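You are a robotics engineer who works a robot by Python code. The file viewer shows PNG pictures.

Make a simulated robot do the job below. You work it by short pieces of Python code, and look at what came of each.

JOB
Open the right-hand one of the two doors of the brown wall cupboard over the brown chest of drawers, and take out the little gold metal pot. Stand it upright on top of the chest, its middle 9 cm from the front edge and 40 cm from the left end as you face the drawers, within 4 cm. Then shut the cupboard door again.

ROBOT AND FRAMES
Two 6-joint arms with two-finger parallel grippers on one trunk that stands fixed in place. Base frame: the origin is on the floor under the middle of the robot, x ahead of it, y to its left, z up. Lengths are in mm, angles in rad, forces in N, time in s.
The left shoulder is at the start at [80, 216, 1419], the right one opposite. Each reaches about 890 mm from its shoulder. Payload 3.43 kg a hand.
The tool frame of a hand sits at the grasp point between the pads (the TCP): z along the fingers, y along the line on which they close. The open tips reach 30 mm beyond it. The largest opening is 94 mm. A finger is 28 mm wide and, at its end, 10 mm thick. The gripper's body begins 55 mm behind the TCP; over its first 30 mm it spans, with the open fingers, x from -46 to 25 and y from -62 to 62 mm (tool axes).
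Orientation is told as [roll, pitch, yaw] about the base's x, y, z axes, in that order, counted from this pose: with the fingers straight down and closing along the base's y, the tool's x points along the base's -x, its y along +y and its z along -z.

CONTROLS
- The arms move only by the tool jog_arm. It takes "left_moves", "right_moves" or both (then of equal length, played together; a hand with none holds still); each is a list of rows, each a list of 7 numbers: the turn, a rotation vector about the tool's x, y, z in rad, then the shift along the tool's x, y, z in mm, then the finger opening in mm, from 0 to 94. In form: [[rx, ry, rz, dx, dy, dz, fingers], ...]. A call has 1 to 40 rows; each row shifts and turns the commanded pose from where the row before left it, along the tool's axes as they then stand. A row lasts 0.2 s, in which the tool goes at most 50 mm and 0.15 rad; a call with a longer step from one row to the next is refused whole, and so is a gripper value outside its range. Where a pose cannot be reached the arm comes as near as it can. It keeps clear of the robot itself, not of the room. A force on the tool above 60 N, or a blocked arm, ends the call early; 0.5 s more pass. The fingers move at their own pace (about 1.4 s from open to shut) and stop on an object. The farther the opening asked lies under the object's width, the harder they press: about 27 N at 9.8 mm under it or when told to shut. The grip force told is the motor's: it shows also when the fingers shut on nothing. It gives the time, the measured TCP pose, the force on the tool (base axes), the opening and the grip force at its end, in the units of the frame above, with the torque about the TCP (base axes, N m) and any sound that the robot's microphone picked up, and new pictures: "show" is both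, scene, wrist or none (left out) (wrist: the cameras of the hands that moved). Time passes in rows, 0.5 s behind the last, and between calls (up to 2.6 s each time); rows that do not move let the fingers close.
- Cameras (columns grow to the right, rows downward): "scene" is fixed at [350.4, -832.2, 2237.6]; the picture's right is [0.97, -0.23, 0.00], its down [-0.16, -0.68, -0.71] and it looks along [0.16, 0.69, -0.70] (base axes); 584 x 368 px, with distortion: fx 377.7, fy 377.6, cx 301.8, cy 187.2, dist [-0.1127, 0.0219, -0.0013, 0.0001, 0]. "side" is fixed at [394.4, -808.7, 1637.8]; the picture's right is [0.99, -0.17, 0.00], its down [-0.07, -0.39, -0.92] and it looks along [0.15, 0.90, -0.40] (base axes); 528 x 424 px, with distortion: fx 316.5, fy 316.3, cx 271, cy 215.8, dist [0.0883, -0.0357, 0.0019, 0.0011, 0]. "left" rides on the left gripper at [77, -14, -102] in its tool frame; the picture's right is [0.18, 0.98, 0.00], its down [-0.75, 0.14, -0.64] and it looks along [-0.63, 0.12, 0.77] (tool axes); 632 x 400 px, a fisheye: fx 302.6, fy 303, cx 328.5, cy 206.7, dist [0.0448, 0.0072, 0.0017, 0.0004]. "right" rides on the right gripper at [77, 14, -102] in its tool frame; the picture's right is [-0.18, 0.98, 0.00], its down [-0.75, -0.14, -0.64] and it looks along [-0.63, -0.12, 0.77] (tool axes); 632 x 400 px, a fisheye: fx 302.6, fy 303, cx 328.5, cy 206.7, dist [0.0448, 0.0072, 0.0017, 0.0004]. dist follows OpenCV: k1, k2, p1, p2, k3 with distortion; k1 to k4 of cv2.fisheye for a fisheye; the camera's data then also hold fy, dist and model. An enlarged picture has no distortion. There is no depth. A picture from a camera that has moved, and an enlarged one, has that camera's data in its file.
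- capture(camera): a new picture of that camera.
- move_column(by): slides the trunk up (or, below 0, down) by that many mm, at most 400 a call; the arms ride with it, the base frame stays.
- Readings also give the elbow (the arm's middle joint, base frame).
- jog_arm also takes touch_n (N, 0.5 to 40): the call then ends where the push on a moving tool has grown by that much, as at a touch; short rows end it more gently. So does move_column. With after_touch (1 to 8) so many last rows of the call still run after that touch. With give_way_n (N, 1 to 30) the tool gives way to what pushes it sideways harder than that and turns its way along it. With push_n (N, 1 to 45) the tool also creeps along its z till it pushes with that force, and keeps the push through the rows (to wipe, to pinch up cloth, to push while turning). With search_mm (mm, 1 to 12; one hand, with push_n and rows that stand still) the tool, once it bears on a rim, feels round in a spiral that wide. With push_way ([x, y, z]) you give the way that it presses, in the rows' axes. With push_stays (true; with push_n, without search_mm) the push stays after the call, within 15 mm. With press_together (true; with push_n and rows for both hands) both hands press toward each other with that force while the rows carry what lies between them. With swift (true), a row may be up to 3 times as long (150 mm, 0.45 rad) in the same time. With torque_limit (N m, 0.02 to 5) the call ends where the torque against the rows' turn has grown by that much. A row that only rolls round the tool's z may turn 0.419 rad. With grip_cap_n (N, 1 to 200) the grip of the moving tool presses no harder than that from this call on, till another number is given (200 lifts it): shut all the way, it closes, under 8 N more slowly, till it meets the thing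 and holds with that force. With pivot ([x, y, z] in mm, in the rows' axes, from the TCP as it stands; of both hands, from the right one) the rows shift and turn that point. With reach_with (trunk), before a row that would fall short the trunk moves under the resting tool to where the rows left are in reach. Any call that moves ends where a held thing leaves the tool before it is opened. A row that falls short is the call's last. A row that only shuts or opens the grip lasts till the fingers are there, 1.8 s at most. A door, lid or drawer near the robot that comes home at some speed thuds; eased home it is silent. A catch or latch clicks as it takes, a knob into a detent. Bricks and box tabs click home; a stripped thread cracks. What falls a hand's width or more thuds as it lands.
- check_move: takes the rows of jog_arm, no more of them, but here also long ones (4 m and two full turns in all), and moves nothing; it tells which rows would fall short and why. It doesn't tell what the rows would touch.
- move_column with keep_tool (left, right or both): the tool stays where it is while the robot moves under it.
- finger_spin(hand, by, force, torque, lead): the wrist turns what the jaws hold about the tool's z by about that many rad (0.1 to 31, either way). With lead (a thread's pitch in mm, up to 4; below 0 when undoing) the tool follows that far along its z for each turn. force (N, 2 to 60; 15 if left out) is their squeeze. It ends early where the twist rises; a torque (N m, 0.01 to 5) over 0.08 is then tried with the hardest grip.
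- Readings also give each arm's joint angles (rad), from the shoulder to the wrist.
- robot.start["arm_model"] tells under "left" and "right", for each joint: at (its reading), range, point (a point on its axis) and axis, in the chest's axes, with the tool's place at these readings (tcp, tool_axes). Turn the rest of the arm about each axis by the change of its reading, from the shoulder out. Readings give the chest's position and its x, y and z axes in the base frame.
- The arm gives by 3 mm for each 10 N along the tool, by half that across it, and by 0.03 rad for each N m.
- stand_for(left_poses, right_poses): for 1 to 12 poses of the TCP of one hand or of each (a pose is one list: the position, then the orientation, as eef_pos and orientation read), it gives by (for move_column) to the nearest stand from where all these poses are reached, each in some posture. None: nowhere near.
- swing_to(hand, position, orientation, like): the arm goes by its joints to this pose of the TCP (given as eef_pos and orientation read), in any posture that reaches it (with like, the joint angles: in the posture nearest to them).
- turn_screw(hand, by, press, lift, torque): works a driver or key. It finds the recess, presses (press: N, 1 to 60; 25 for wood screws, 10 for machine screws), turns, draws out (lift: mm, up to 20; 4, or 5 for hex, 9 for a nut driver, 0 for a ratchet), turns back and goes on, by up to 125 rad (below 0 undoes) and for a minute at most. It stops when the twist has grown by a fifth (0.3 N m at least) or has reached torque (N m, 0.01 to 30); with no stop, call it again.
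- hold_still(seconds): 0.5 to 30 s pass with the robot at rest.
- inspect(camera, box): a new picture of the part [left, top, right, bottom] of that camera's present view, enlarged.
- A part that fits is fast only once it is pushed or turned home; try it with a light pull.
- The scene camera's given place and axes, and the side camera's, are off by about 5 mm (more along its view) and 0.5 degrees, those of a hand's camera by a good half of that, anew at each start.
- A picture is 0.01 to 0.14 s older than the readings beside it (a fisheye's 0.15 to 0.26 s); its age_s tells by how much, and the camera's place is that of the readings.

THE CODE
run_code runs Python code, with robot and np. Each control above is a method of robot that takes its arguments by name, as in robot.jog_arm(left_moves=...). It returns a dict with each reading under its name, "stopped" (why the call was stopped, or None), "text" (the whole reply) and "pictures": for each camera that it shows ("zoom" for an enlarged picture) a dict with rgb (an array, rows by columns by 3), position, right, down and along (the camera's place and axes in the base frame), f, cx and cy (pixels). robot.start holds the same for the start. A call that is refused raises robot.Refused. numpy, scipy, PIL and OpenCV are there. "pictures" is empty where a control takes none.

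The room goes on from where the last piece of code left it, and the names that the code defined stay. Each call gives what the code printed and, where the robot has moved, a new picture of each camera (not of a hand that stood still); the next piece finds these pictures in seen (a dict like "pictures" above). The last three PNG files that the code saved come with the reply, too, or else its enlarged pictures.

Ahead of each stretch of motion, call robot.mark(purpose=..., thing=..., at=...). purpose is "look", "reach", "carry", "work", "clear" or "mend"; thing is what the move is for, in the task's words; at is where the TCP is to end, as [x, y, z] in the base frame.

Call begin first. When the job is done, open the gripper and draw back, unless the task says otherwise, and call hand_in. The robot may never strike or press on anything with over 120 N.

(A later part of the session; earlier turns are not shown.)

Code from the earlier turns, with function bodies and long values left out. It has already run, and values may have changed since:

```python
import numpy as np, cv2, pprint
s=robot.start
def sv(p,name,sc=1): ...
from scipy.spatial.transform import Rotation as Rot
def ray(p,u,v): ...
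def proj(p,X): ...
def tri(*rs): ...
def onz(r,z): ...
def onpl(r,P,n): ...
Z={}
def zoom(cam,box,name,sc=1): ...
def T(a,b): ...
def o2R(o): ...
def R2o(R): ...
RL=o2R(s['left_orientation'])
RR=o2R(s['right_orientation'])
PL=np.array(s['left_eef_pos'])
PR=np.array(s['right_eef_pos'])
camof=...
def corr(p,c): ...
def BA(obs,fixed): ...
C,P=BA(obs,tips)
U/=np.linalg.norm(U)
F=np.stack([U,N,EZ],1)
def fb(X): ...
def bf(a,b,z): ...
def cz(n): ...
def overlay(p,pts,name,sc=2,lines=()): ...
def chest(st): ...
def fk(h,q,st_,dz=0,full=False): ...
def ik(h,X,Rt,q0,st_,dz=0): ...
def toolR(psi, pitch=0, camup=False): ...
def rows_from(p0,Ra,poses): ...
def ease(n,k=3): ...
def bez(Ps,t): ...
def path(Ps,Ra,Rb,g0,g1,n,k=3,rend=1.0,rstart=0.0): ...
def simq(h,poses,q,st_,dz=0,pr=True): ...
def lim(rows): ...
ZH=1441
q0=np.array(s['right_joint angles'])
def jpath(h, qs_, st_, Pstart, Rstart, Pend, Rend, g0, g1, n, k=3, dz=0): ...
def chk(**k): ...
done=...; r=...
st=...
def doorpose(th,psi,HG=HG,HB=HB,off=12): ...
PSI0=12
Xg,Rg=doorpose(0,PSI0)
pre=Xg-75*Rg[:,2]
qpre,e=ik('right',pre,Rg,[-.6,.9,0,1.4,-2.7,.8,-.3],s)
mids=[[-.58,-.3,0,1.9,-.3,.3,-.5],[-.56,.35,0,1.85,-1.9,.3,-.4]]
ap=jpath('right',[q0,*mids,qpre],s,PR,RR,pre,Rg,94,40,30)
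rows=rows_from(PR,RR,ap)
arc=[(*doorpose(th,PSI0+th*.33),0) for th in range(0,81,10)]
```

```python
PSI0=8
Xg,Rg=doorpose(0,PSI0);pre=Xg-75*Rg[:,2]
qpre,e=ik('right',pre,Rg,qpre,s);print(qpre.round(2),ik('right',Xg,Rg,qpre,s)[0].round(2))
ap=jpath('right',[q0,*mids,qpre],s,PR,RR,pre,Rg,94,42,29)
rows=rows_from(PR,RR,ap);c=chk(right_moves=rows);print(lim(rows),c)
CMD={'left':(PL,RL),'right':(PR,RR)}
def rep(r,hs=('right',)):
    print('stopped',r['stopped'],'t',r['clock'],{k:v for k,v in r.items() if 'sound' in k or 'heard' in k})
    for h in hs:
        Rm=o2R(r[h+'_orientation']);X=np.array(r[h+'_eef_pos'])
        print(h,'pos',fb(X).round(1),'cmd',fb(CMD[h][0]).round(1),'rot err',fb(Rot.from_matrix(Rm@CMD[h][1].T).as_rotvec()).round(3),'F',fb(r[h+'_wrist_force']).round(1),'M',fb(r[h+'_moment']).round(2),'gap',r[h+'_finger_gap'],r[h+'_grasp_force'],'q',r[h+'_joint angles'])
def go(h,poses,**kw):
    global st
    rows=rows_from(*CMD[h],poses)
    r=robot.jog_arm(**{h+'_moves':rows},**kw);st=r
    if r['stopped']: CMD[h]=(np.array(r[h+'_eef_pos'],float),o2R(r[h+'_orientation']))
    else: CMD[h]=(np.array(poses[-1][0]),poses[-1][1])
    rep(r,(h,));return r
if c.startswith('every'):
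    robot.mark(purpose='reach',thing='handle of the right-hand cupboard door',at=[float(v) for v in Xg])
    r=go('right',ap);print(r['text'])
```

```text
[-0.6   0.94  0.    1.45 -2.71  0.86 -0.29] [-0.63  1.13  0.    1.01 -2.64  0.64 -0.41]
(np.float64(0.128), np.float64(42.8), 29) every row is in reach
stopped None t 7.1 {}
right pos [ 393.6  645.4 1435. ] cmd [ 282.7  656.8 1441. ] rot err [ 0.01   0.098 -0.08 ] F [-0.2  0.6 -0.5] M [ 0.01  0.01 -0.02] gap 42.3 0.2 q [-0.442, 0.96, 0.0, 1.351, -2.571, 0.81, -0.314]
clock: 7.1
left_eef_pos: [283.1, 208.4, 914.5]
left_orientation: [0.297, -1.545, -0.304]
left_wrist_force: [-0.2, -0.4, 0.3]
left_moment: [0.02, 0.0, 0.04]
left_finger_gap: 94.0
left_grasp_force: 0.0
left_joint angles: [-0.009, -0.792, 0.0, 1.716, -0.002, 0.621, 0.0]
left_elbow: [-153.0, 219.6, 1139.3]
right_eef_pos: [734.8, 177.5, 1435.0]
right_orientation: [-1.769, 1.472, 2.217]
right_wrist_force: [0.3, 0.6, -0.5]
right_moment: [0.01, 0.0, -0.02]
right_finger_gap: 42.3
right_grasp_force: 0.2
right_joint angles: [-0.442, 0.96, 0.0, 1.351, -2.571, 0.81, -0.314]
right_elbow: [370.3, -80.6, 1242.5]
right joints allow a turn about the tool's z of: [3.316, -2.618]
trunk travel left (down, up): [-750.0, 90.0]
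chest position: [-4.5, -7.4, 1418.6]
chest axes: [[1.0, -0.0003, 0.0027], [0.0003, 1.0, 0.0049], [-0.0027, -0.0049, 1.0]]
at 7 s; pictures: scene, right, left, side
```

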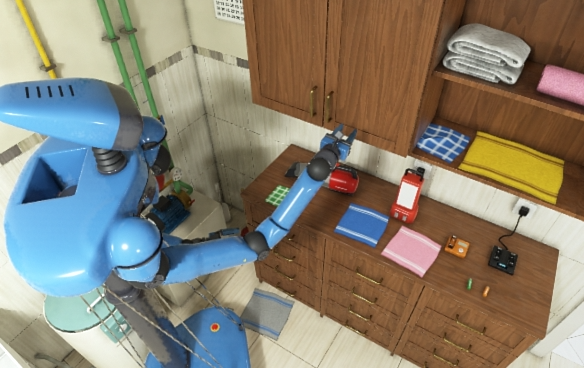

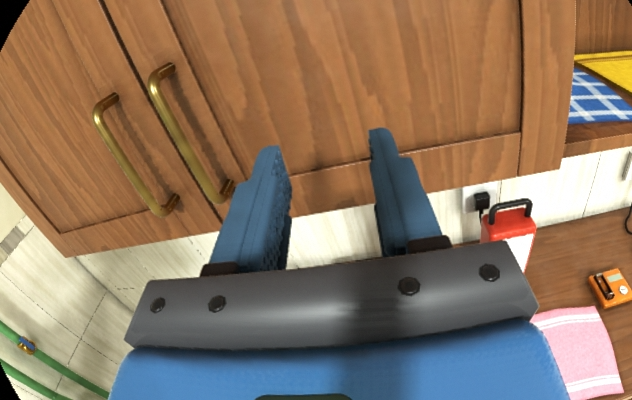

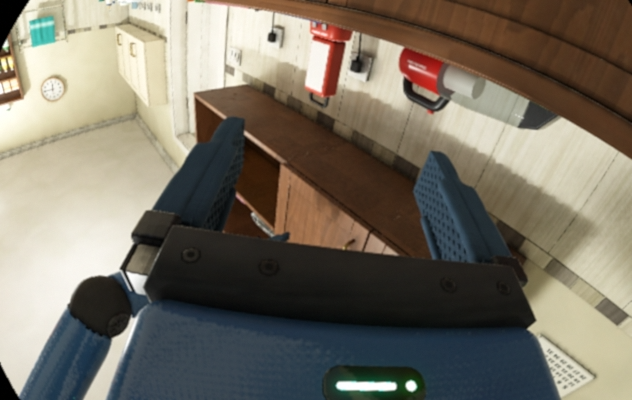

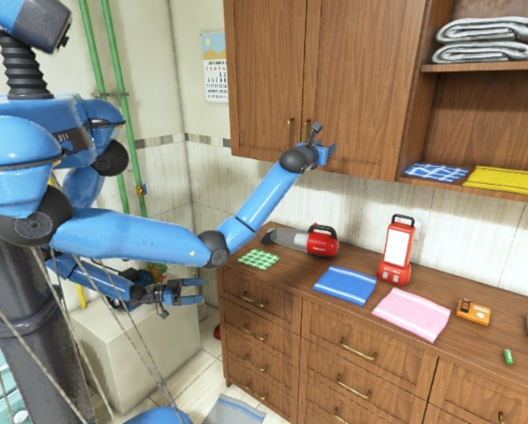

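```python
Xm=np.array(r['right_eef_pos']);Rm=o2R(r['right_orientation'])
Rrel=RR.T@Rg;prel=RR.T@(pre-PR)
Rs=Rm@Rrel.T;ps=Xm-Rs@prel
print('implied start',ps.round(1),Rs.round(3));print('left now',r['left_eef_pos'],o2R(r['left_orientation']).round(3))
print(fk('right',r['right_joint angles'],r)[0].round(1),Xm)
CMD['right']=(Xm,Rm);CMD['left']=(np.array(r['left_eef_pos']),o2R(r['left_orientation']))
Z['R1']=seen['right']
p=zoom('right',[70,40,270,240],'r1')
pts=[bf(270.6,b_,z) for b_ in (773,743) for z in (1381,1501.5)]+[bf(200,b_,z) for b_ in (773,743) for z in (1381,1501.5)]+[P['dR_BL'],P['dR_BR'],P['dR_panelBR'],P['dR_panelBL'],P['dL_BL']]
overlay(p,pts,'o1.png');overlay(seen['right'],pts,'o2.png')
```

```text
implied start [ 284.3 -184.4  913.8] [[-0.022 -0.146  0.989]
 [ 0.001  0.989  0.146]
 [-1.     0.004 -0.022]]
left now [283.1, 208.4, 914.5] [[-0.025  0.007  1.   ]
 [ 0.008  1.    -0.007]
 [-1.     0.008 -0.025]]
[ 739.6  183.9 1429.5] [ 734.8  177.5 1435. ]
at 7 s; pictures: r1.png, o1.png, o2.png
```

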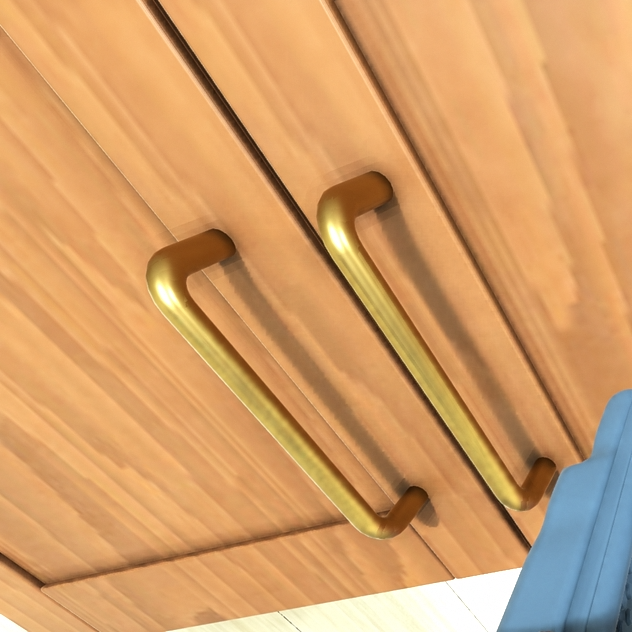

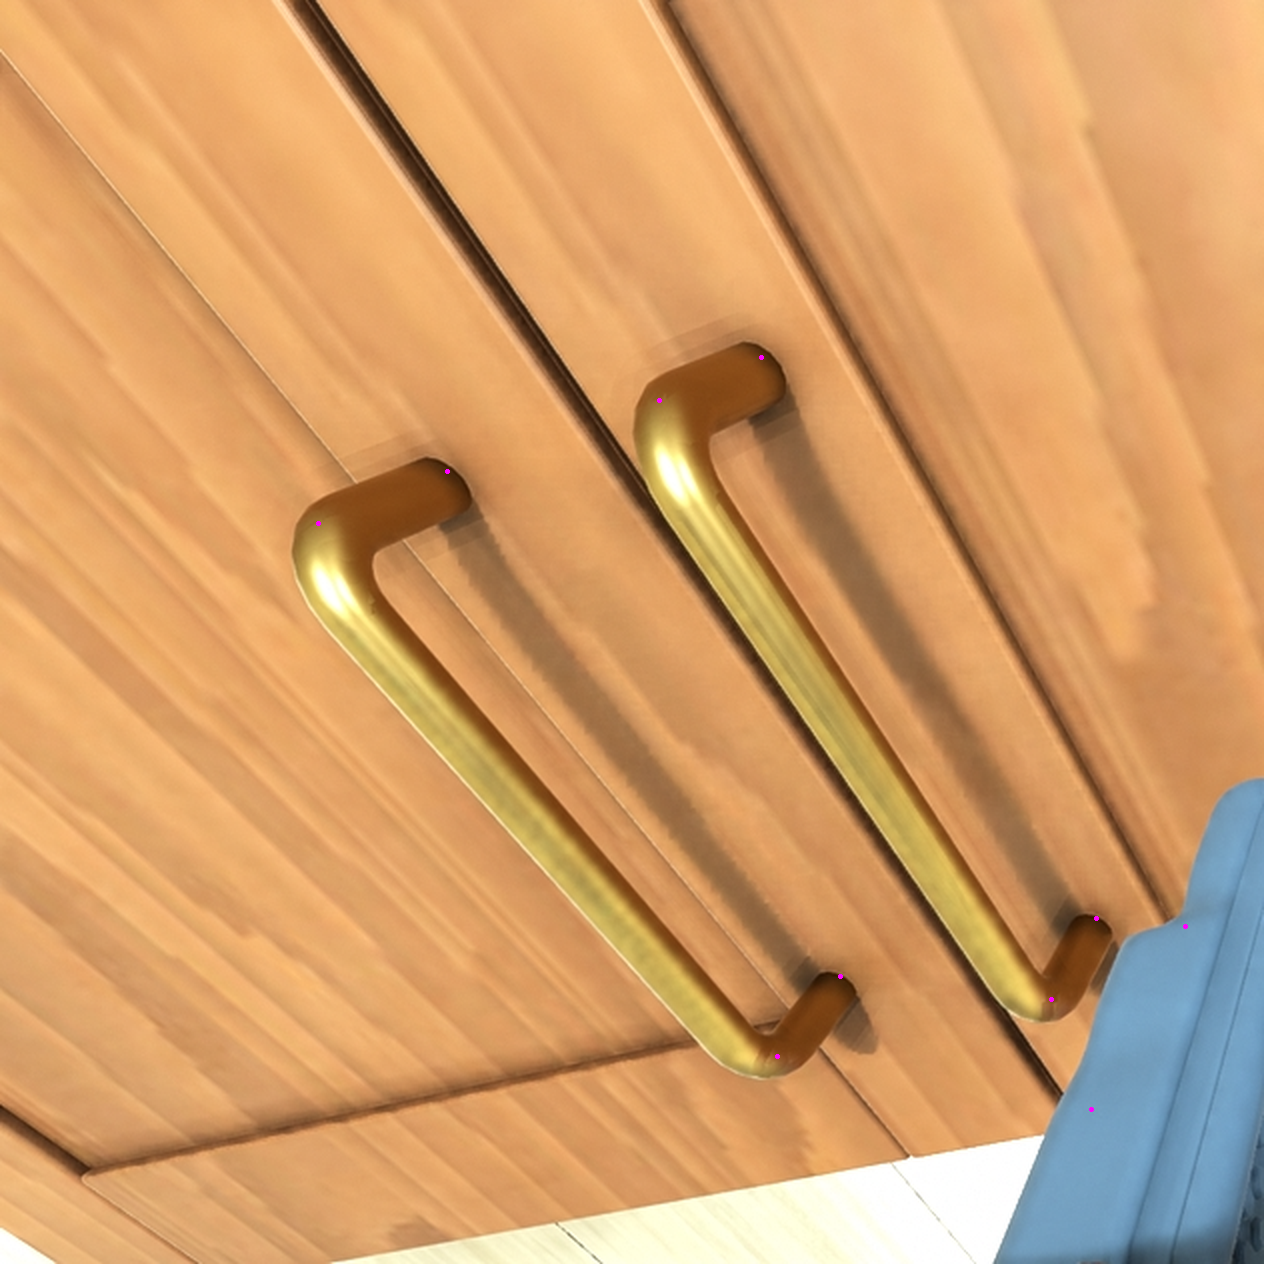

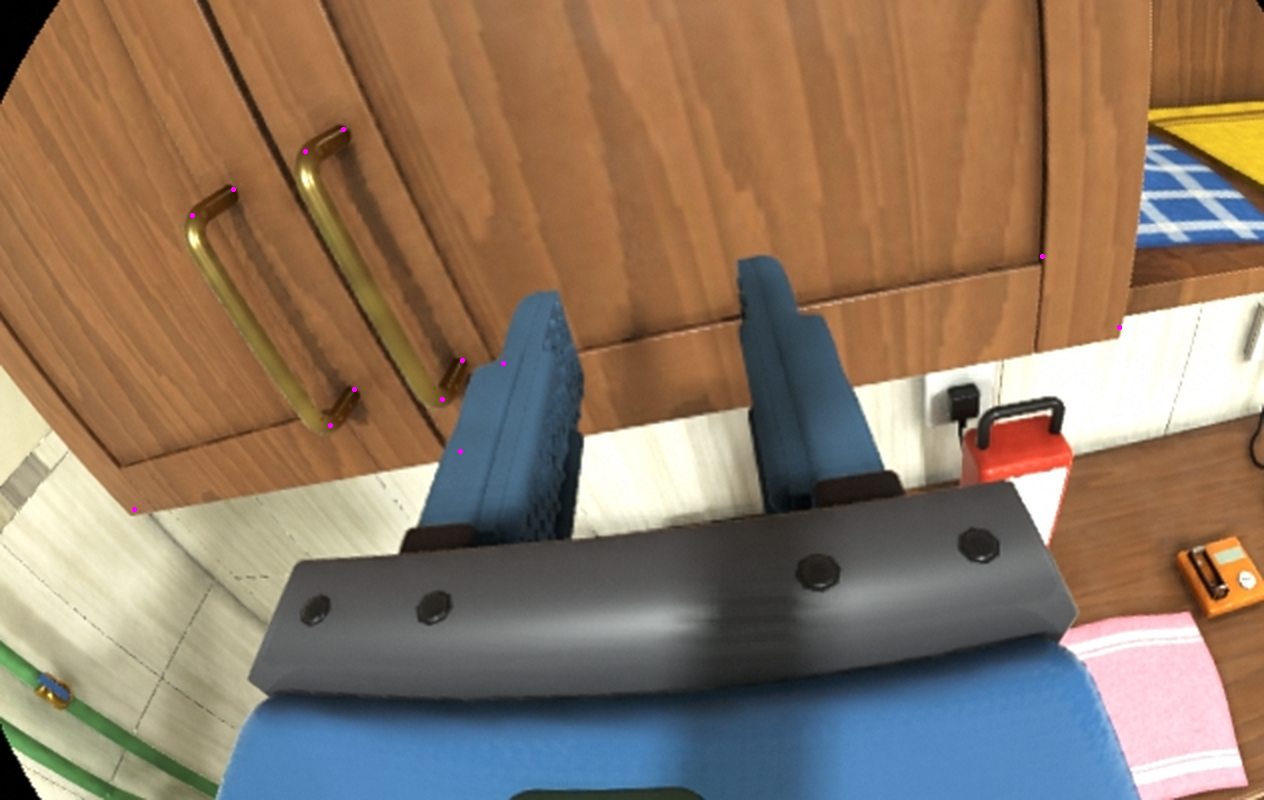

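```python
ZH=1440
Xg,Rg=doorpose(0,PSI0);pre=Xg-45*Rg[:,2]
pp=path([Xm,bf(300,650,ZH),pre],Xm*0+0 if False else Rm,Rg,42,42,7,k=2)
print(lim(rows_from(*CMD['right'],pp)),chk(right_moves=rows_from(*CMD['right'],pp)))
robot.mark(purpose='reach',thing='handle of the right-hand cupboard door',at=[float(v) for v in Xg])
r=go('right',pp)
p=robot.capture(camera='right')['pictures']['right'];Z['R2']=p
overlay(p,pts+[np.array(r['right_eef_pos'])+o2R(r['right_orientation'])@[0,y,30] for y in(-21,21)],'o1.png')
```

```text
(np.float64(0.025), np.float64(25.3), 7) every row is in reach
stopped None t 9.0 {}
right pos [ 278.9  684.6 1437.4] cmd [ 278.5  686.6 1440. ] rot err [ 0.    -0.     0.002] F [ 0.1  0.1 -1.1] M [-0.    0.01 -0.02] gap 42.3 0.0 q [-0.623, 1.012, 0.0, 1.264, -2.697, 0.764, -0.335]
at 9 s; pictures: scene, right, side, o1.png
```

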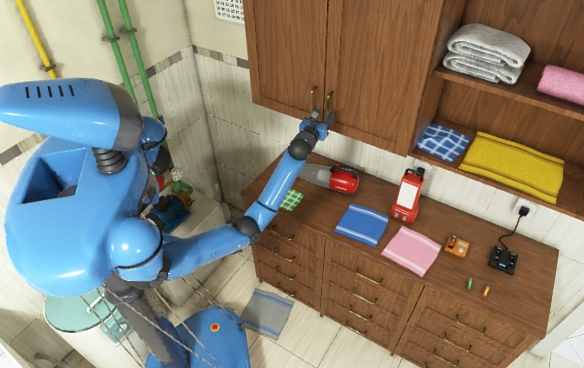

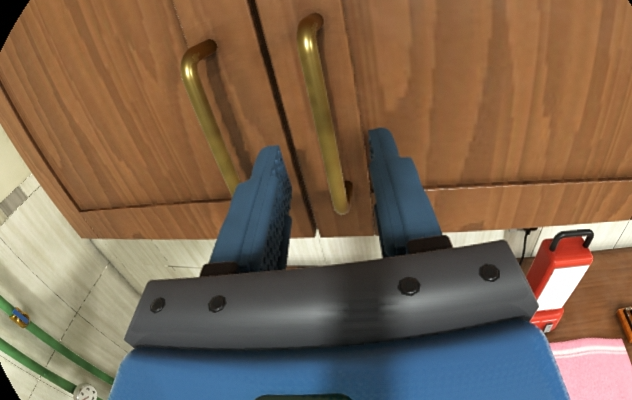

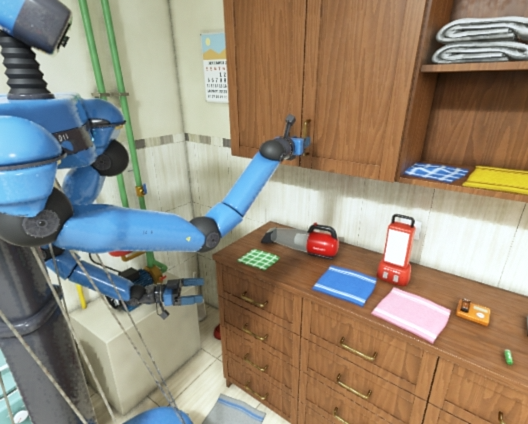

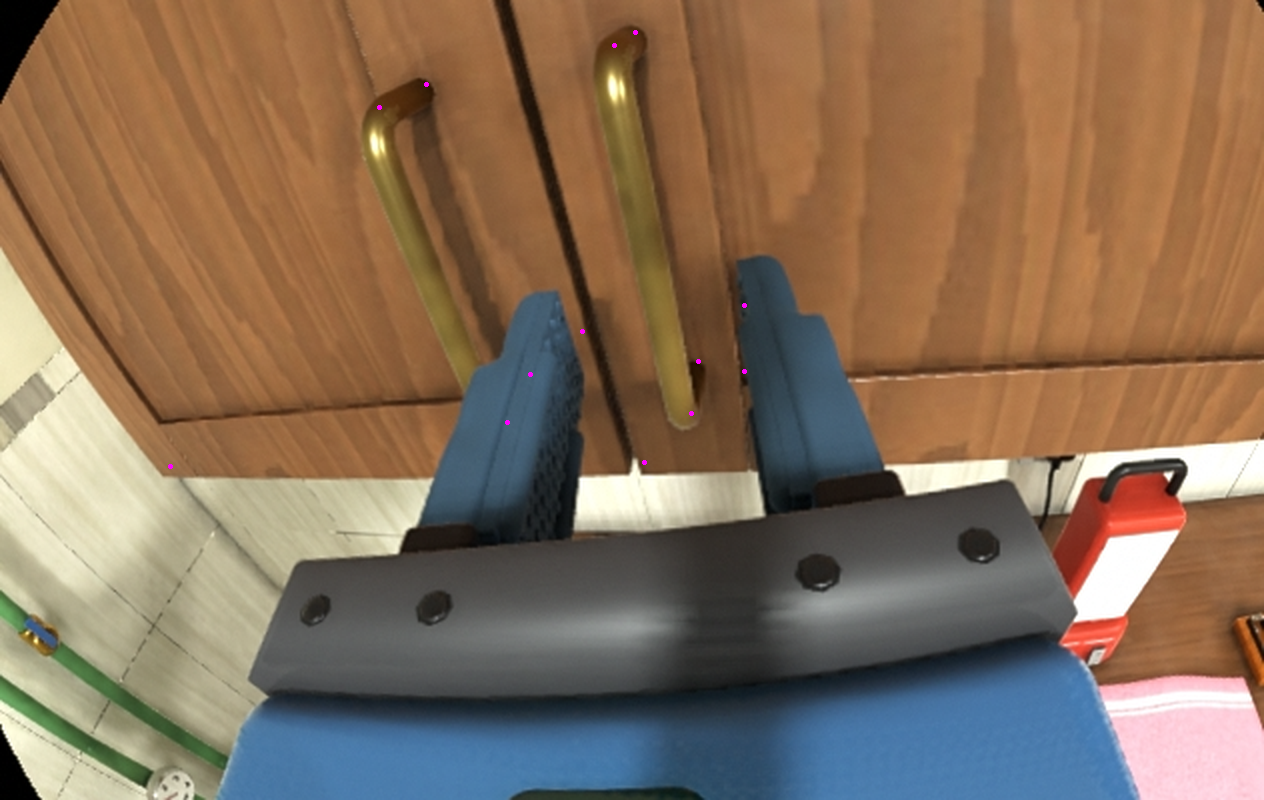

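```python
c=robot.capture(camera='right');print({k:v for k,v in c.items() if k!='pictures'})
def sync(h,r=None):
    r=r or st;CMD[h]=(np.array(r[h+'_eef_pos'],float),o2R(r[h+'_orientation']))
sync('right')
pp=path([CMD['right'][0],Xg],CMD['right'][1],Rg,42,26,5,k=2)+[(Xg,Rg,0)]
r=go('right',pp);print(r['text'])
```

```text
{'stopped': None, 'text': 'taken', 'taken': ''}
stopped None t 11.6 {}
right pos [ 270.8  731.  1441.4] cmd [ 272.3  731.1 1440. ] rot err [-0.005 -0.    -0.006] F [-2.  -1.4  0.8] M [0.03 0.11 0.04] gap 10.0 26.6 q [-0.646, 1.161, 0.0, 0.946, -2.648, 0.604, -0.419]
clock: 11.6
left_eef_pos: [280.3, 208.1, 914.5]
left_orientation: [0.322, -1.549, -0.329]
left_wrist_force: [-0.3, 0.0, -0.8]
left_moment: [0.02, 0.0, 0.0]
left_finger_gap: 94.0
left_grasp_force: 0.0
left_joint angles: [-0.005, -0.792, 0.0, 1.716, -0.007, 0.621, 0.005]
left_elbow: [-152.2, 215.9, 1135.7]
right_eef_pos: [708.6, 324.9, 1441.4]
right_orientation: [-0.059, 1.566, -2.282]
right_wrist_force: [-2.4, 0.4, 0.8]
right_moment: [0.1, 0.06, 0.04]
right_finger_gap: 10.0
right_grasp_force: 26.6
right_joint angles: [-0.646, 1.161, 0.0, 0.946, -2.648, 0.604, -0.419]
right_elbow: [356.2, -7.0, 1306.1]
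right joints allow a turn about the tool's z of: [3.316, -2.443]
trunk travel left (down, up): [-750.0, 90.0]
chest position: [-5.8, -7.3, 1419.0]
chest axes: [[1.0, -0.0001, 0.0039], [0.0001, 1.0, 0.0053], [-0.0039, -0.0053, 1.0]]
at 12 s; pictures: scene, right, side
```

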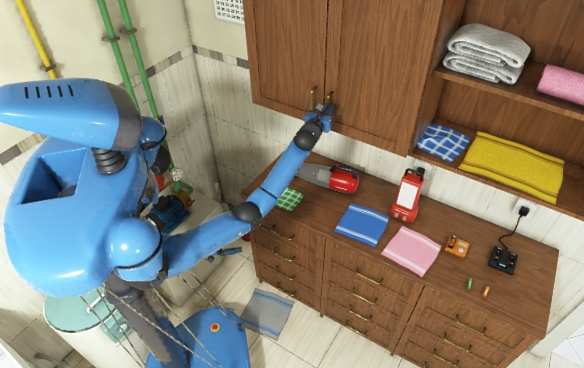

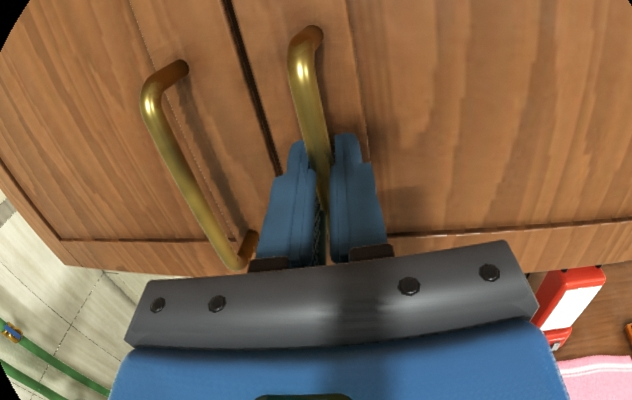

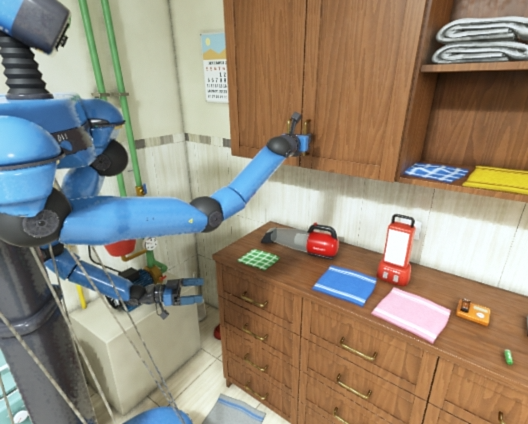

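```python
HB=np.array([269.6,743.0]);HG=np.array([592.,784.])
def psi_of(th): return PSI0+th*.38
def arcp(th0,th1,n,k=2,**kw): return [(*doorpose(th0+(th1-th0)*e,psi_of(th0+(th1-th0)*e),HG=HG,HB=HB,**kw),0) for e in ease(n,k)]
pp=arcp(0,30,10,3);print(lim(rows_from(*CMD['right'],pp)))
robot.mark(purpose='work',thing='right-hand cupboard door',at=[float(v) for v in doorpose(80,psi_of(80),HG,HB)[0]])
r=go('right',pp+[pp[-1]]*0);print(r['text'][-700:])
def radial(r,th):
    Xm=np.array(r['right_eef_pos']);Rm=o2R(r['right_orientation']);bar=fb(Xm+12*Rm[:,2])[:2]
    e=(bar-HG)/np.linalg.norm(bar-HG);t=np.array([-e[1],e[0]]);f=fb(r['right_wrist_force'])[:2]
    print('bar',bar.round(1),'R',np.linalg.norm(bar-HG).round(1),'R0',np.linalg.norm(HB-HG).round(1),'F radial(out)',(f@e).round(1),'F tang(open)',(f@t).round(1))
radial(r,30)
```

```text
(np.float64(0.028), np.float64(24.4), 10)
stopped None t 14.1 {}
right pos [ 332.8  574.9 1440.8] cmd [ 337.3  576.  1440. ] rot err [-0.001 -0.004  0.006] F [-7.  -4.3 -0.5] M [-0.    0.01  0.15] gap 10.0 26.6 q [-0.408, 0.86, 0.0, 1.614, -2.306, 1.094, -0.476]
1, -0.02, -0.02]
left_finger_gap: 94.0
left_grasp_force: 0.0
left_joint angles: [0.003, -0.792, 0.0, 1.716, -0.023, 0.621, 0.016]
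left_elbow: [-152.8, 213.8, 1137.6]
right_eef_pos: [642.0, 170.7, 1440.8]
right_orientation: [1.001, 1.567, -1.011]
right_wrist_force: [-8.0, 1.9, -0.5]
right_moment: [0.01, 0.01, 0.15]
right_finger_gap: 10.0
right_grasp_force: 26.6
right_joint angles: [-0.408, 0.86, 0.0, 1.614, -2.306, 1.094, -0.476]
right_elbow: [356.8, -98.1, 1208.6]
right joints allow a turn about the tool's z of: [3.491, -2.443]
trunk travel left (down, up): [-750.0, 90.0]
chest position: [-5.7, -5.7, 1419.5]
chest axes: [[1.0, -0.0003, 0.0047], [0.0003, 1.0, 0.0044], [-0.0047, -0.0044, 1.0]]
bar [328.8 586.2] R 329.3 R0 325.0 F radial(out) 8.2 F tang(open) -0.8
at 14 s; pictures: scene, right, side
```

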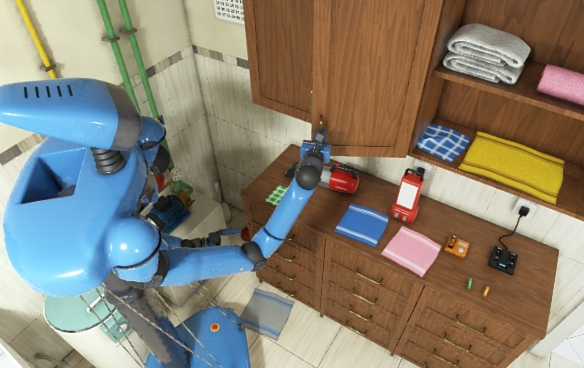

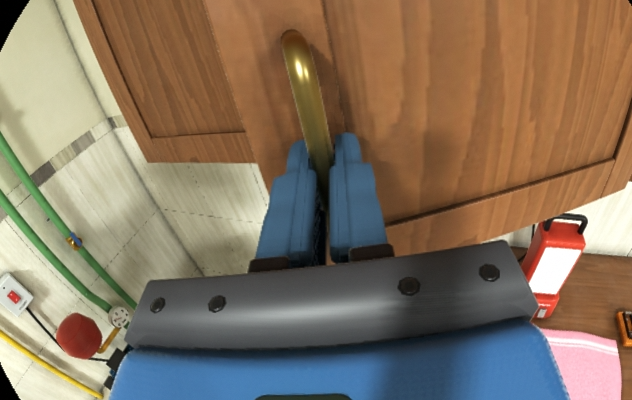

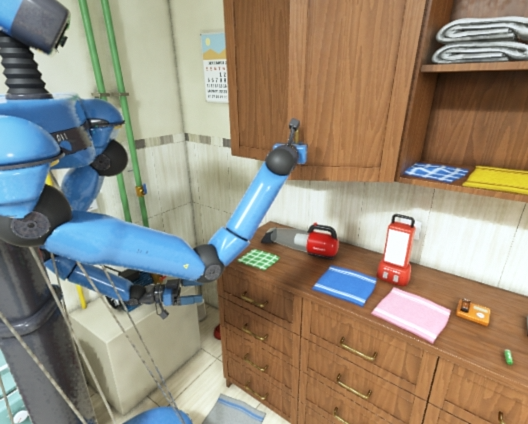

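```python
HB=np.array([269.1,742.9]);HG=np.array([593.,776.4])
TH=84
pp=arcp(30,TH,15,3);rw=rows_from(*CMD['right'],pp);c=chk(right_moves=rw);print(lim(rw),c)
simq('right',pp[-2:],st['right_joint angles'],st)
if c.startswith('every'):
    r=go('right',pp);radial(r,TH)
```

```text
(np.float64(0.03), np.float64(25.8), 15) every row is in reach
[ 596.  442. 1440.] [ 0.16  1.17  0.92 -1.54  1.62 -1.05] err0.0 dq0.77 elb [ 490.  111. 1313.] wr [ 727.  284. 1440.]
[ 600.  442. 1440.] [ 0.16  1.19  0.88 -1.54  1.63 -1.07] err0.0 dq0.04 elb [ 492.  111. 1319.] wr [ 732.  284. 1440.]
stopped None t 18.4 {}
right pos [ 599.8  440.8 1440.1] cmd [ 600.2  441.6 1440. ] rot err [ 0.007 -0.002 -0.004] F [-0.2  1.6 -0.7] M [ 0.3  -0.1   0.01] gap 10.0 26.9 q [0.145, 1.192, 0.0, 0.88, -1.546, 1.618, -1.073]
bar [592.1 450. ] R 326.4 R0 325.6 F radial(out) -1.6 F tang(open) -0.2
at 18 s; pictures: scene, right, side
```

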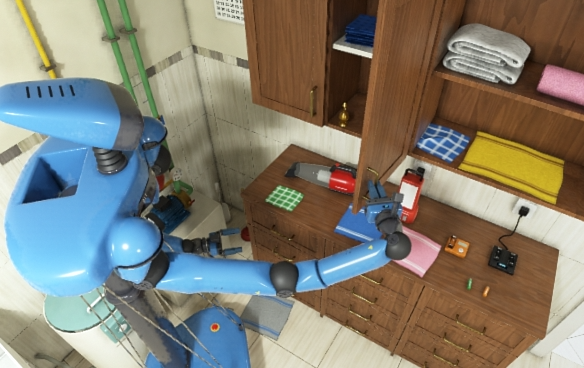

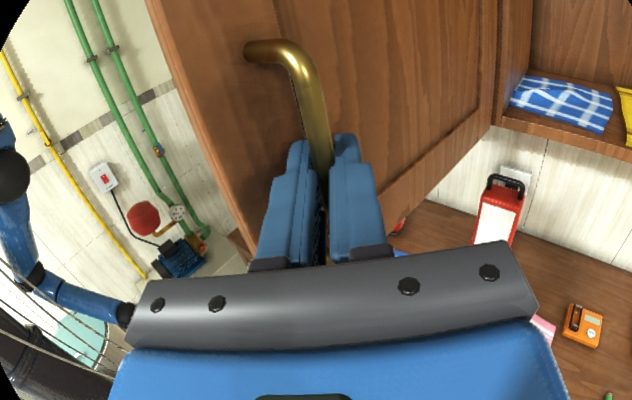

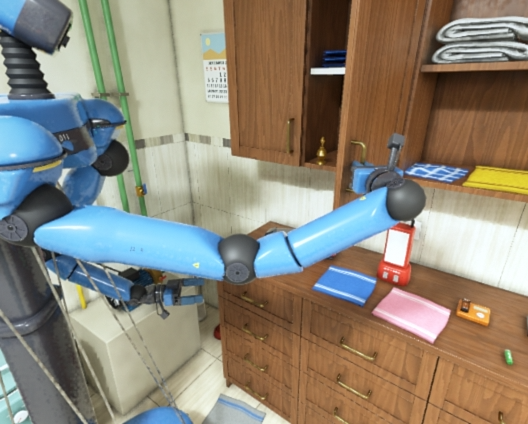

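```python
a=zoom('scene',[320,85,380,140],'p_sc',2); b=zoom('side',[298,122,350,176],'p_sd',2)
camof['p_sc']='sc';camof['p_sd']='sd'
c=zoom('scene',[300,0,400,140],'q_sc',2);camof['q_sc']='sc'
```

```text
at 18 s; pictures: p_sc.png, p_sd.png, q_sc.png
```

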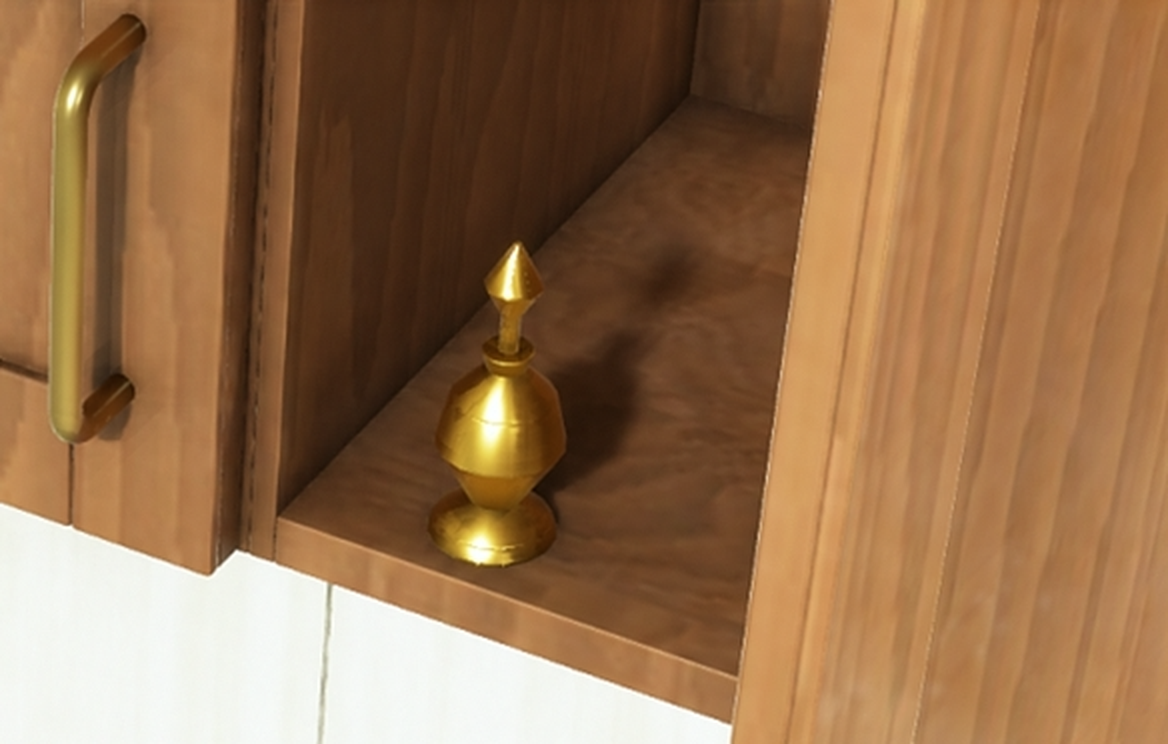

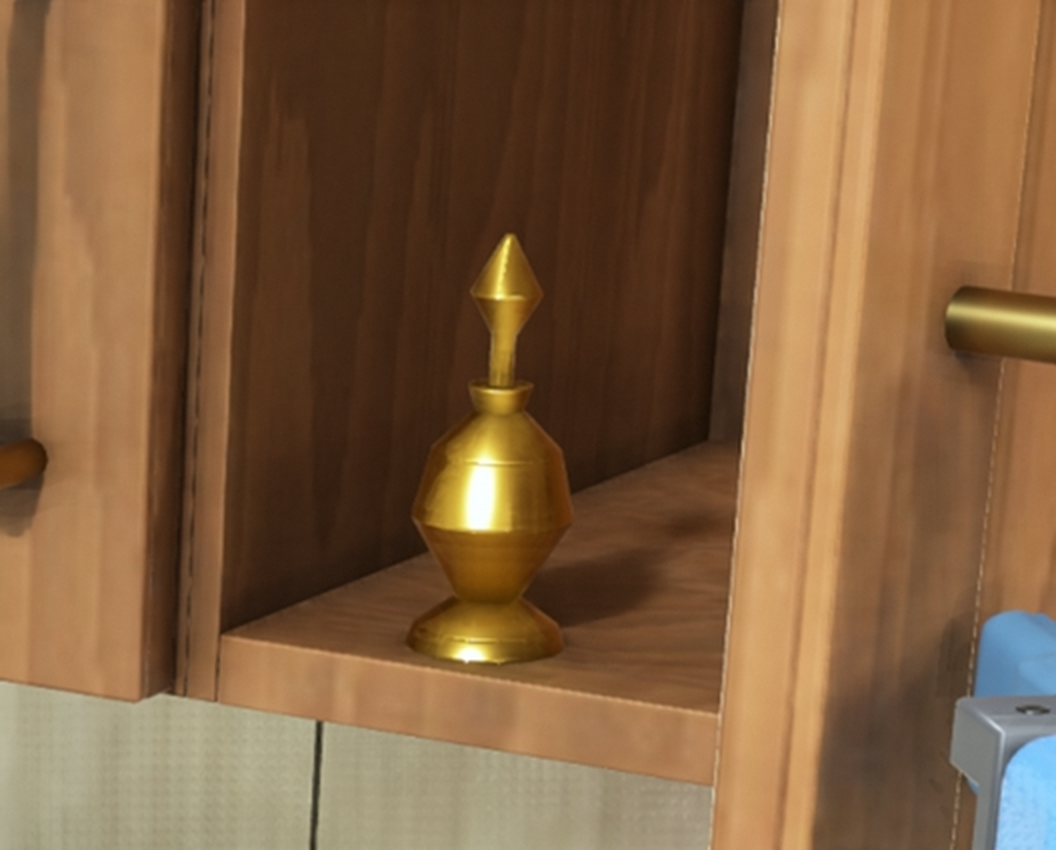

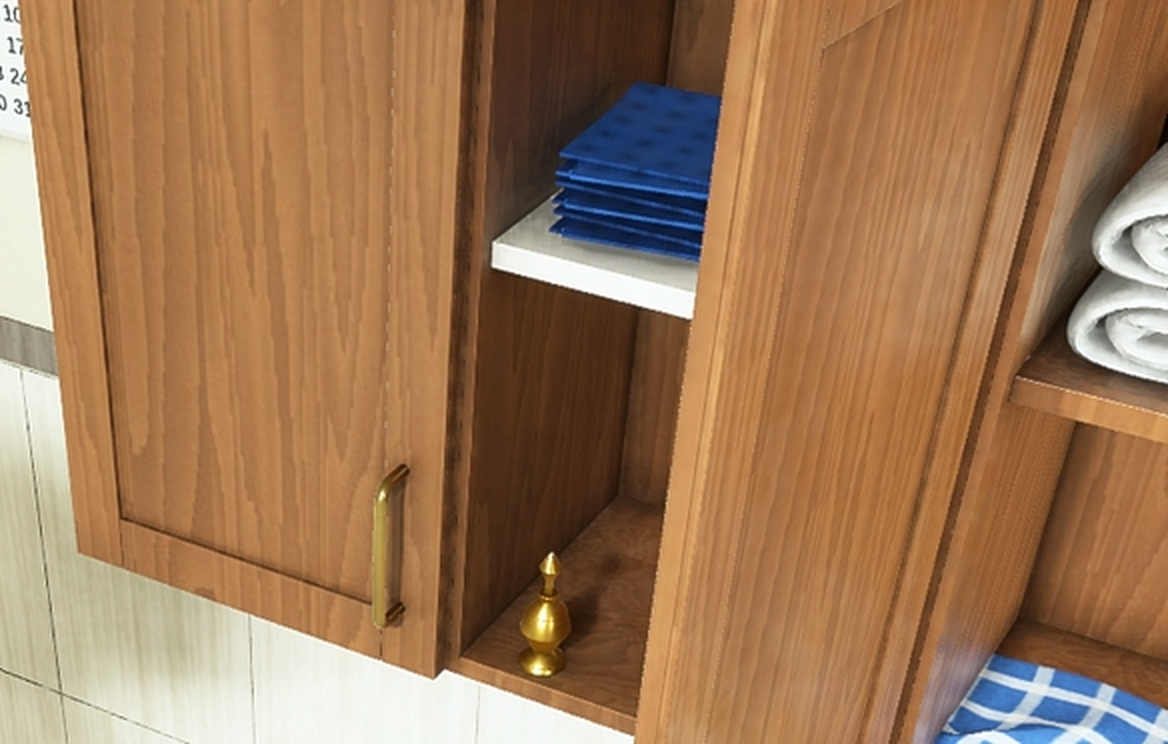

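```python
def h2(u,v): return (u+.5)/2-.5,(v+.5)/2-.5
def T2(*l):
    X,e=tri(*[ray(cz(n),*h2(u,v)) for n,u,v in l]);return fb(X).round(1),e
print('tip',T2(('p_sc',518,242),('p_sd',510,234)))
print('stopper widest',T2(('p_sc',514,283),('p_sd',506,293)))
print('neck',T2(('p_sc',508,351),('p_sd',501,386)))
print('belly',T2(('p_sc',501,437),('p_sd',493,517)))
print('foot',T2(('p_sc',492,528),('p_sd',485,641)))
print('shelf FL top',T2(('p_sc',279,517),('p_sd',221,635)))
print('shelf FL bot',T2(('p_sc',275,561),('p_sd',216,700)))
print('shelf BL',T2(('p_sc',691,94),('p_sd',710,440)))
print('Ldoor BR',T2(('p_sc',210,575),('p_sd',139,701)))
print('Lhandle foot',T2(('p_sc',120,391),('p_sd',30,460)))
print('white shelf', fb(onpl(ray(cz('q_sc'),*h2(492,268)),bf(248,0,0),U)).round())
tip=T2(('p_sc',518,242),('p_sd',510,234))[0]
# profile from the side camera
p=cz('p_sd');ax=bf(tip[0],tip[1],0);nn=ax-p['position'];nn[2]=0;nn/=np.linalg.norm(nn)
for nm,(l_,r_) in {'stopper':((470,291),(543,295)),'neck':((470,385),(533,388)),'shoulder':((432,448),(562,454)),'belly':((412,514),(574,521)),'waist':((455,595),(523,599)),'foot':((406,637),(565,645))}.items():
    A=onpl(ray(p,*h2(*l_)),ax,nn);B=onpl(ray(p,*h2(*r_)),ax,nn);print(nm,'dia',np.linalg.norm(A-B).round(1),fb((A+B)/2).round(1))
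a=zoom('scene',[255,165,400,260],'t_sc',1);camof['t_sc']='sc'
tg=bf(-132+400,616+90,876)
overlay(cz('t_sc'),[tg],'o1.png',lines=[[bf(a_,616,876.5) for a_ in np.linspace(-132,600,20)],[tg+40*np.array([np.cos(t),np.sin(t),0]) for t in np.linspace(0,6.29,30)]])
```

```text
tip (array([ 302.6,  824.9, 1438.9]), [0.4, 0.4])
stopper widest (array([ 302.3,  825.3, 1424.7]), [0.4, 0.4])
neck (array([ 303.3,  823.4, 1402.7]), [0.2, 0.2])
belly (array([ 301.8,  827. , 1369.7]), [0.3, 0.3])
foot (array([ 303.6,  823. , 1339.7]), [0.2, 0.2])
shelf FL top (array([ 244.3,  795.5, 1338.3]), [0.4, 0.4])
shelf FL bot (array([ 243.6,  795.8, 1321.5]), [0.4, 0.4])
shelf BL (array([ 243.2, 1085.2, 1338.7]), [0.2, 0.2])
Ldoor BR (array([ 231.8,  776.7, 1323.4]), [0.0, 0.0])
Lhandle foot (array([ 199.7,  774. , 1380.4]), [0.1, 0.1])
white shelf [ 248.  805. 1656.]
stopper dia 17.5 [ 302.3  824.7 1424.8]
neck dia 15.2 [ 302.5  824.8 1402.3]
shoulder dia 31.6 [ 302.4  824.8 1386.5]
belly dia 39.6 [ 302.4  824.8 1370.1]
waist dia 16.7 [ 302.7  825.  1350.3]
foot dia 39.2 [ 302.5  824.9 1339.2]
at 18 s; pictures: t_sc.png, o1.png
```

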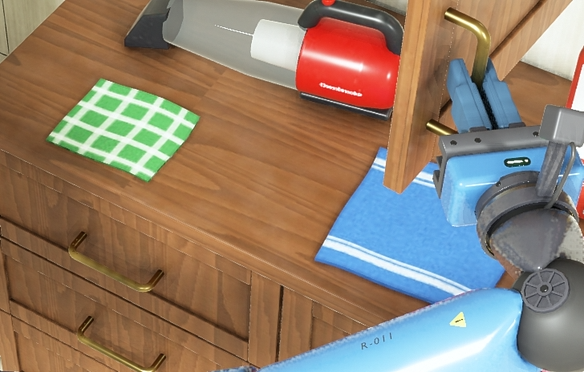

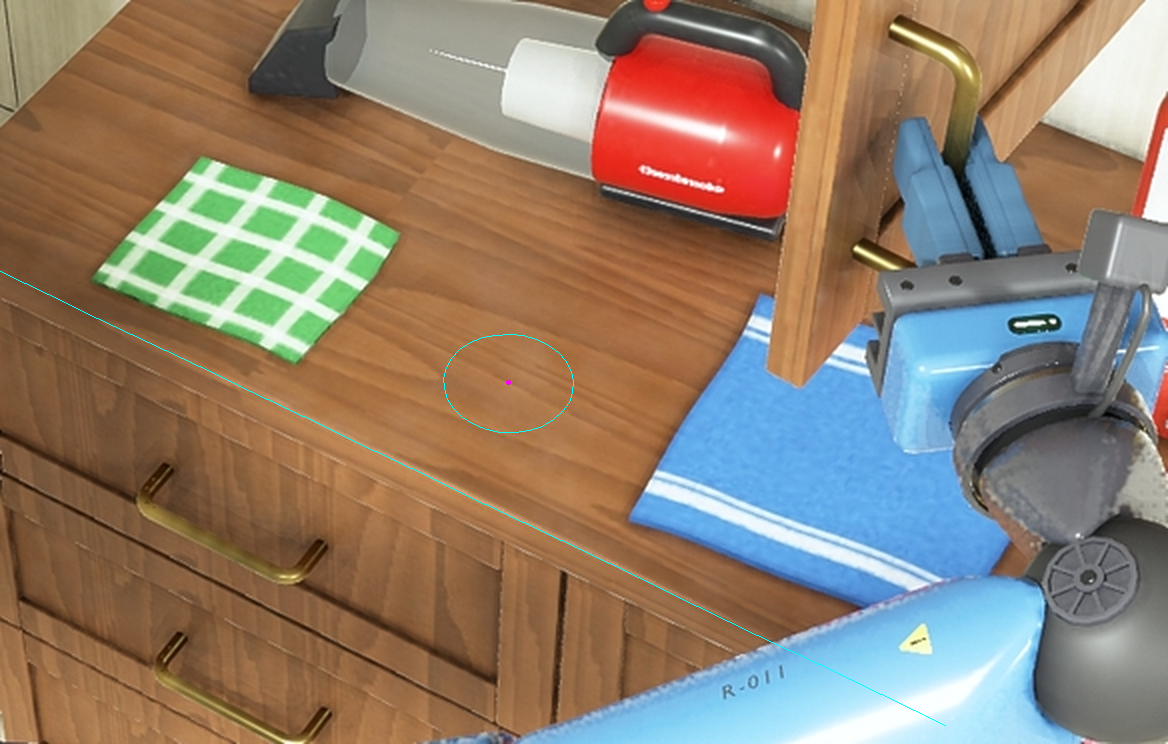

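```python
POT=np.array([302.5,824.8]);ZS=1338.3;ZC=876.5
PIT=25;OFF=10
def potpose(a,b,zbase,psi):
    Rt=toolR(psi,PIT,True);return bf(a,b,zbase+34)-OFF*Rt[:,2],Rt
Xp,Rp=potpose(*POT,ZS,4);preL=Xp-85*Rp[:,2]
sync('left');qL0=np.array(st['left_joint angles'])
qL,e=ik('left',preL,Rp,[0,.8,0,1.8,2.1,1.2,.8],st);print(qL.round(2),e,fb(preL),fb(Xp))
midsL=[[0,-.35,0,1.95,.4,.45,.15],[0.0,.3,0,2.15,1.6,.7,.6]]
apL=jpath('left',[qL0,*midsL,qL],st,*CMD['left'],preL,Rp,94,60,29)
simq('left',apL,qL0,st)
rwL=rows_from(*CMD['left'],apL);print(lim(rwL),chk(left_moves=rwL))
TG=np.array([-132.3+400,616+90.])
Xt,Rt_=potpose(*TG,ZC,-15)
rest=[(Xp,Rp,60),(Xp+[0,0,12],Rp,0)]+path([Xp+[0,0,12],Xp+bf(0,-170,30),Xt+bf(0,0,330),Xt+[0,0,12]],Rp,Rt_,0,0,16,rstart=.25)
simq('left',rest,qL,st)
print(chk(left_moves=rwL+rows_from(preL,Rp,rest[:2]+rest[3::2])))
```

```text
[-0.1   1.01  0.    1.53  2.31  1.62  0.48] 3.1823070622876604e-13 [ 308.50597936  738.91049365 1412.44873487] [ 303.13220835  815.75899933 1376.52618262]
[ 54. 353. 918.] [ 1.53 -0.8   1.73 -1.56  1.54  0.93] err0.0 dq1.52 elb [  67.   40. 1140.] wr [-91. 209. 920.]
[ 66. 370. 930.] [ 1.87 -0.83  1.75 -1.71  1.79  0.95] err17.3 dq0.33 elb [ 122.   98. 1147.] wr [-82. 205. 925.]
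[ 83. 397. 952.] [ 1.87 -0.88  1.8  -1.63  1.78  1.03] err47.6 dq0.09 elb [ 134.   92. 1160.] wr [-69. 199. 937.]
[101. 428. 982.] [ 1.87 -0.95  1.88 -1.56  1.76  1.17] err83.1 dq0.13 elb [ 148.   84. 1177.] wr [-57. 193. 957.]
[ 117.  457. 1013.] [ 1.87 -1.01  1.96 -1.5   1.75  1.31] err115.9 dq0.15 elb [ 161.   77. 1195.] wr [-49. 188. 981.]
[ 129.  481. 1044.] [ 1.87 -1.07  2.05 -1.45  1.73  1.47] err144.6 dq0.16 elb [ 173.   71. 1212.] wr [ -43.  185. 1006.]
[ 139.  503. 1074.] [ 1.87 -1.13  2.14 -1.4   1.71  1.63] err170.1 dq0.16 elb [ 183.   66. 1230.] wr [ -39.  183. 1031.]
[ 146.  523. 1103.] [ 1.87 -1.15  2.22 -1.37  1.7   1.8 ] err192.9 dq0.18 elb [ 186.   64. 1237.] wr [ -43.  185. 1051.]
[ 152.  541. 1131.] [ 1.87 -1.15  2.28 -1.33  1.7   2.  ] err214.0 dq0.19 elb [ 186.   64. 1237.] wr [ -54.  191. 1068.]
[ 155.  557. 1159.] [ 1.87 -1.15  2.36 -1.3   1.68  2.19] err233.4 dq0.20 elb [ 186.   64. 1237.] wr [ -64.  196. 1089.]
[ 158.  572. 1184.] [ 1.87 -1.15  2.43 -1.28  1.65  2.4 ] err251.2 dq0.20 elb [ 186.   64. 1237.] wr [ -73.  201. 1112.]
[ 159.  586. 1209.] [ 1.87 -1.15  2.52 -1.27  1.62  2.61] err267.3 dq0.21 elb [ 186.   64. 1237.] wr [ -82.  206. 1136.]
[ 160.  599. 1232.] [ 1.87 -1.15  2.57 -1.25  1.59  2.79] err282.3 dq0.18 elb [ 186.   64. 1237.] wr [ -86.  208. 1151.]
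[ 160.  612. 1253.] [ 1.87 -1.15  2.57 -1.22  1.56  2.92] err297.2 dq0.13 elb [ 186.   64. 1237.] wr [ -86.  208. 1151.]
[ 160.  625. 1273.] [ 1.87 -1.15  2.57 -1.19  1.54  3.  ] err312.7 dq0.08 elb [ 186.   64. 1237.] wr [ -86.  208. 1151.]
[ 160.  638. 1291.] [ 1.79 -1.15  2.57 -1.15  1.46  3.  ] err330.3 dq0.08 elb [ 175.   44. 1237.] wr [ -86.  207. 1151.]
[ 161.  651. 1308.] [-0.02  0.16  2.12 -1.43 -0.77  3.  ] err46.6 dq2.23 elb [ -26.  277. 1066.] wr [ 165.  461. 1245.]
[ 164.  664. 1323.] [-0.01  0.22  2.13 -1.33 -0.82  3.  ] err50.9 dq0.10 elb [ -10.  293. 1073.] wr [ 170.  470. 1270.]
[ 168.  677. 1337.] [-0.    0.29  2.13 -1.23 -0.89  3.  ] err55.7 dq0.10 elb [   7.  311. 1082.] wr [ 175.  479. 1295.]
[ 174.  690. 1349.] [ 0.01  0.37  2.12 -1.13 -0.96  3.  ] err61.2 dq0.10 elb [  23.  329. 1093.] wr [ 180.  488. 1322.]
[ 182.  703. 1360.] [ 0.01  0.44  2.1  -1.03 -1.04  3.  ] err67.5 dq0.09 elb [  39.  347. 1107.] wr [ 185.  497. 1348.]
[ 194.  716. 1371.] [ 0.02  0.52  2.08 -0.95 -1.14  3.  ] err74.6 dq0.09 elb [  55.  365. 1122.] wr [ 191.  506. 1375.]
[ 209.  728. 1380.] [ 0.02  0.6   2.04 -0.87 -1.23  3.  ] err82.2 dq0.10 elb [  71.  383. 1141.] wr [ 198.  515. 1403.]
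[ 228.  737. 1388.] [ 0.02  0.69  2.   -0.8  -1.34  3.  ] err90.1 dq0.10 elb [  87.  398. 1162.] wr [ 208.  524. 1430.]
[ 250.  744. 1396.] [ 0.01  0.77  1.93 -0.75 -1.44  3.  ] err97.4 dq0.10 elb [ 103.  411. 1184.] wr [ 221.  531. 1457.]
[ 274.  746. 1403.] [-0.01  0.86  1.86 -0.72 -1.54  3.  ] err103.4 dq0.10 elb [ 120.  421. 1209.] wr [ 237.  537. 1483.]
[ 293.  743. 1408.] [-0.03  0.92  1.8  -0.7  -1.63  3.  ] err106.7 dq0.09 elb [ 133.  427. 1229.] wr [ 252.  540. 1503.]
[ 305.  740. 1411.] [-0.04  0.96  1.76 -0.69 -1.68  3.  ] err107.7 dq0.05 elb [ 141.  429. 1241.] wr [ 261.  540. 1515.]
[ 309.  739. 1412.] [-0.04  0.98  1.75 -0.69 -1.7   3.  ] err107.9 dq0.02 elb [ 143.  429. 1245.] wr [ 264.  540. 1519.]
(np.float64(0.14), np.float64(46.9), 29) every row is in reach
[ 303.  816. 1377.] [0.01 1.04 1.3  2.39 1.43 0.57] err0.0 dq0.23 elb [ 139.  449. 1268.] wr [ 316.  630. 1463.]
[ 303.  816. 1389.] [0.01 1.07 1.3  2.39 1.45 0.56] err0.0 dq0.02 elb [ 142.  452. 1275.] wr [ 316.  630. 1475.]
[ 303.  809. 1389.] [0.   1.06 1.32 2.39 1.46 0.55] err0.0 dq0.03 elb [ 143.  449. 1272.] wr [ 316.  623. 1476.]
[ 303.  788. 1390.] [-0.02  1.02  1.41  2.37  1.51  0.53] err0.0 dq0.08 elb [ 145.  439. 1261.] wr [ 316.  602. 1476.]
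[ 301.  753. 1385.] [-0.07  0.96  1.53  2.33  1.58  0.5 ] err0.0 dq0.13 elb [ 147.  422. 1241.] wr [ 314.  568. 1471.]
[ 296.  719. 1362.] [-0.11  0.87  1.66  2.3   1.62  0.5 ] err0.0 dq0.13 elb [ 142.  399. 1211.] wr [ 309.  534. 1448.]
[ 290.  700. 1325.] [-0.13  0.76  1.74  2.29  1.6   0.52] err0.0 dq0.11 elb [ 126.  380. 1180.] wr [ 301.  515. 1411.]
[ 284.  693. 1284.] [-0.13  0.65  1.79  2.32  1.55  0.55] err0.0 dq0.11 elb [ 104.  364. 1152.] wr [ 289.  507. 1370.]
[ 280.  690. 1242.] [-0.12  0.56  1.81  2.35  1.47  0.59] err0.0 dq0.10 elb [  82.  349. 1130.] wr [ 278.  504. 1329.]
[ 276.  690. 1200.] [-0.11  0.47  1.8   2.38  1.38  0.63] err0.0 dq0.09 elb [  60.  336. 1112.] wr [ 268.  504. 1287.]
[ 273.  691. 1158.] [-0.09  0.4   1.77  2.4   1.28  0.67] err0.0 dq0.10 elb [  41.  324. 1098.] wr [ 259.  506. 1245.]
[ 270.  693. 1116.] [-0.07  0.34  1.72  2.41  1.17  0.72] err0.0 dq0.11 elb [  24.  313. 1088.] wr [ 250.  508. 1203.]
[ 268.  694. 1074.] [-0.06  0.29  1.65  2.4   1.05  0.76] err0.0 dq0.12 elb [  11.  304. 1081.] wr [ 242.  510. 1161.]
[ 267.  696. 1032.] [-0.04  0.26  1.56  2.39  0.93  0.82] err0.0 dq0.12 elb [1.000e+00 2.980e+02 1.077e+03] wr [ 234.  513. 1119.]
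[266. 697. 990.] [-0.03  0.24  1.46  2.35  0.81  0.89] err0.0 dq0.12 elb [  -5.  295. 1075.] wr [ 227.  515. 1077.]
[265. 697. 955.] [-0.02  0.23  1.35  2.3   0.71  0.96] err0.0 dq0.11 elb [  -7.  295. 1074.] wr [ 221.  517. 1041.]
[265. 697. 934.] [-0.01  0.24  1.28  2.26  0.64  1.02] err0.0 dq0.07 elb [  -6.  297. 1075.] wr [ 218.  517. 1020.]
[265. 697. 927.] [-0.01  0.24  1.26  2.24  0.62  1.04] err0.0 dq0.03 elb [  -6.  297. 1075.] wr [ 217.  518. 1013.]
every row is in reach
at 18 s; pictures: scene, side
```

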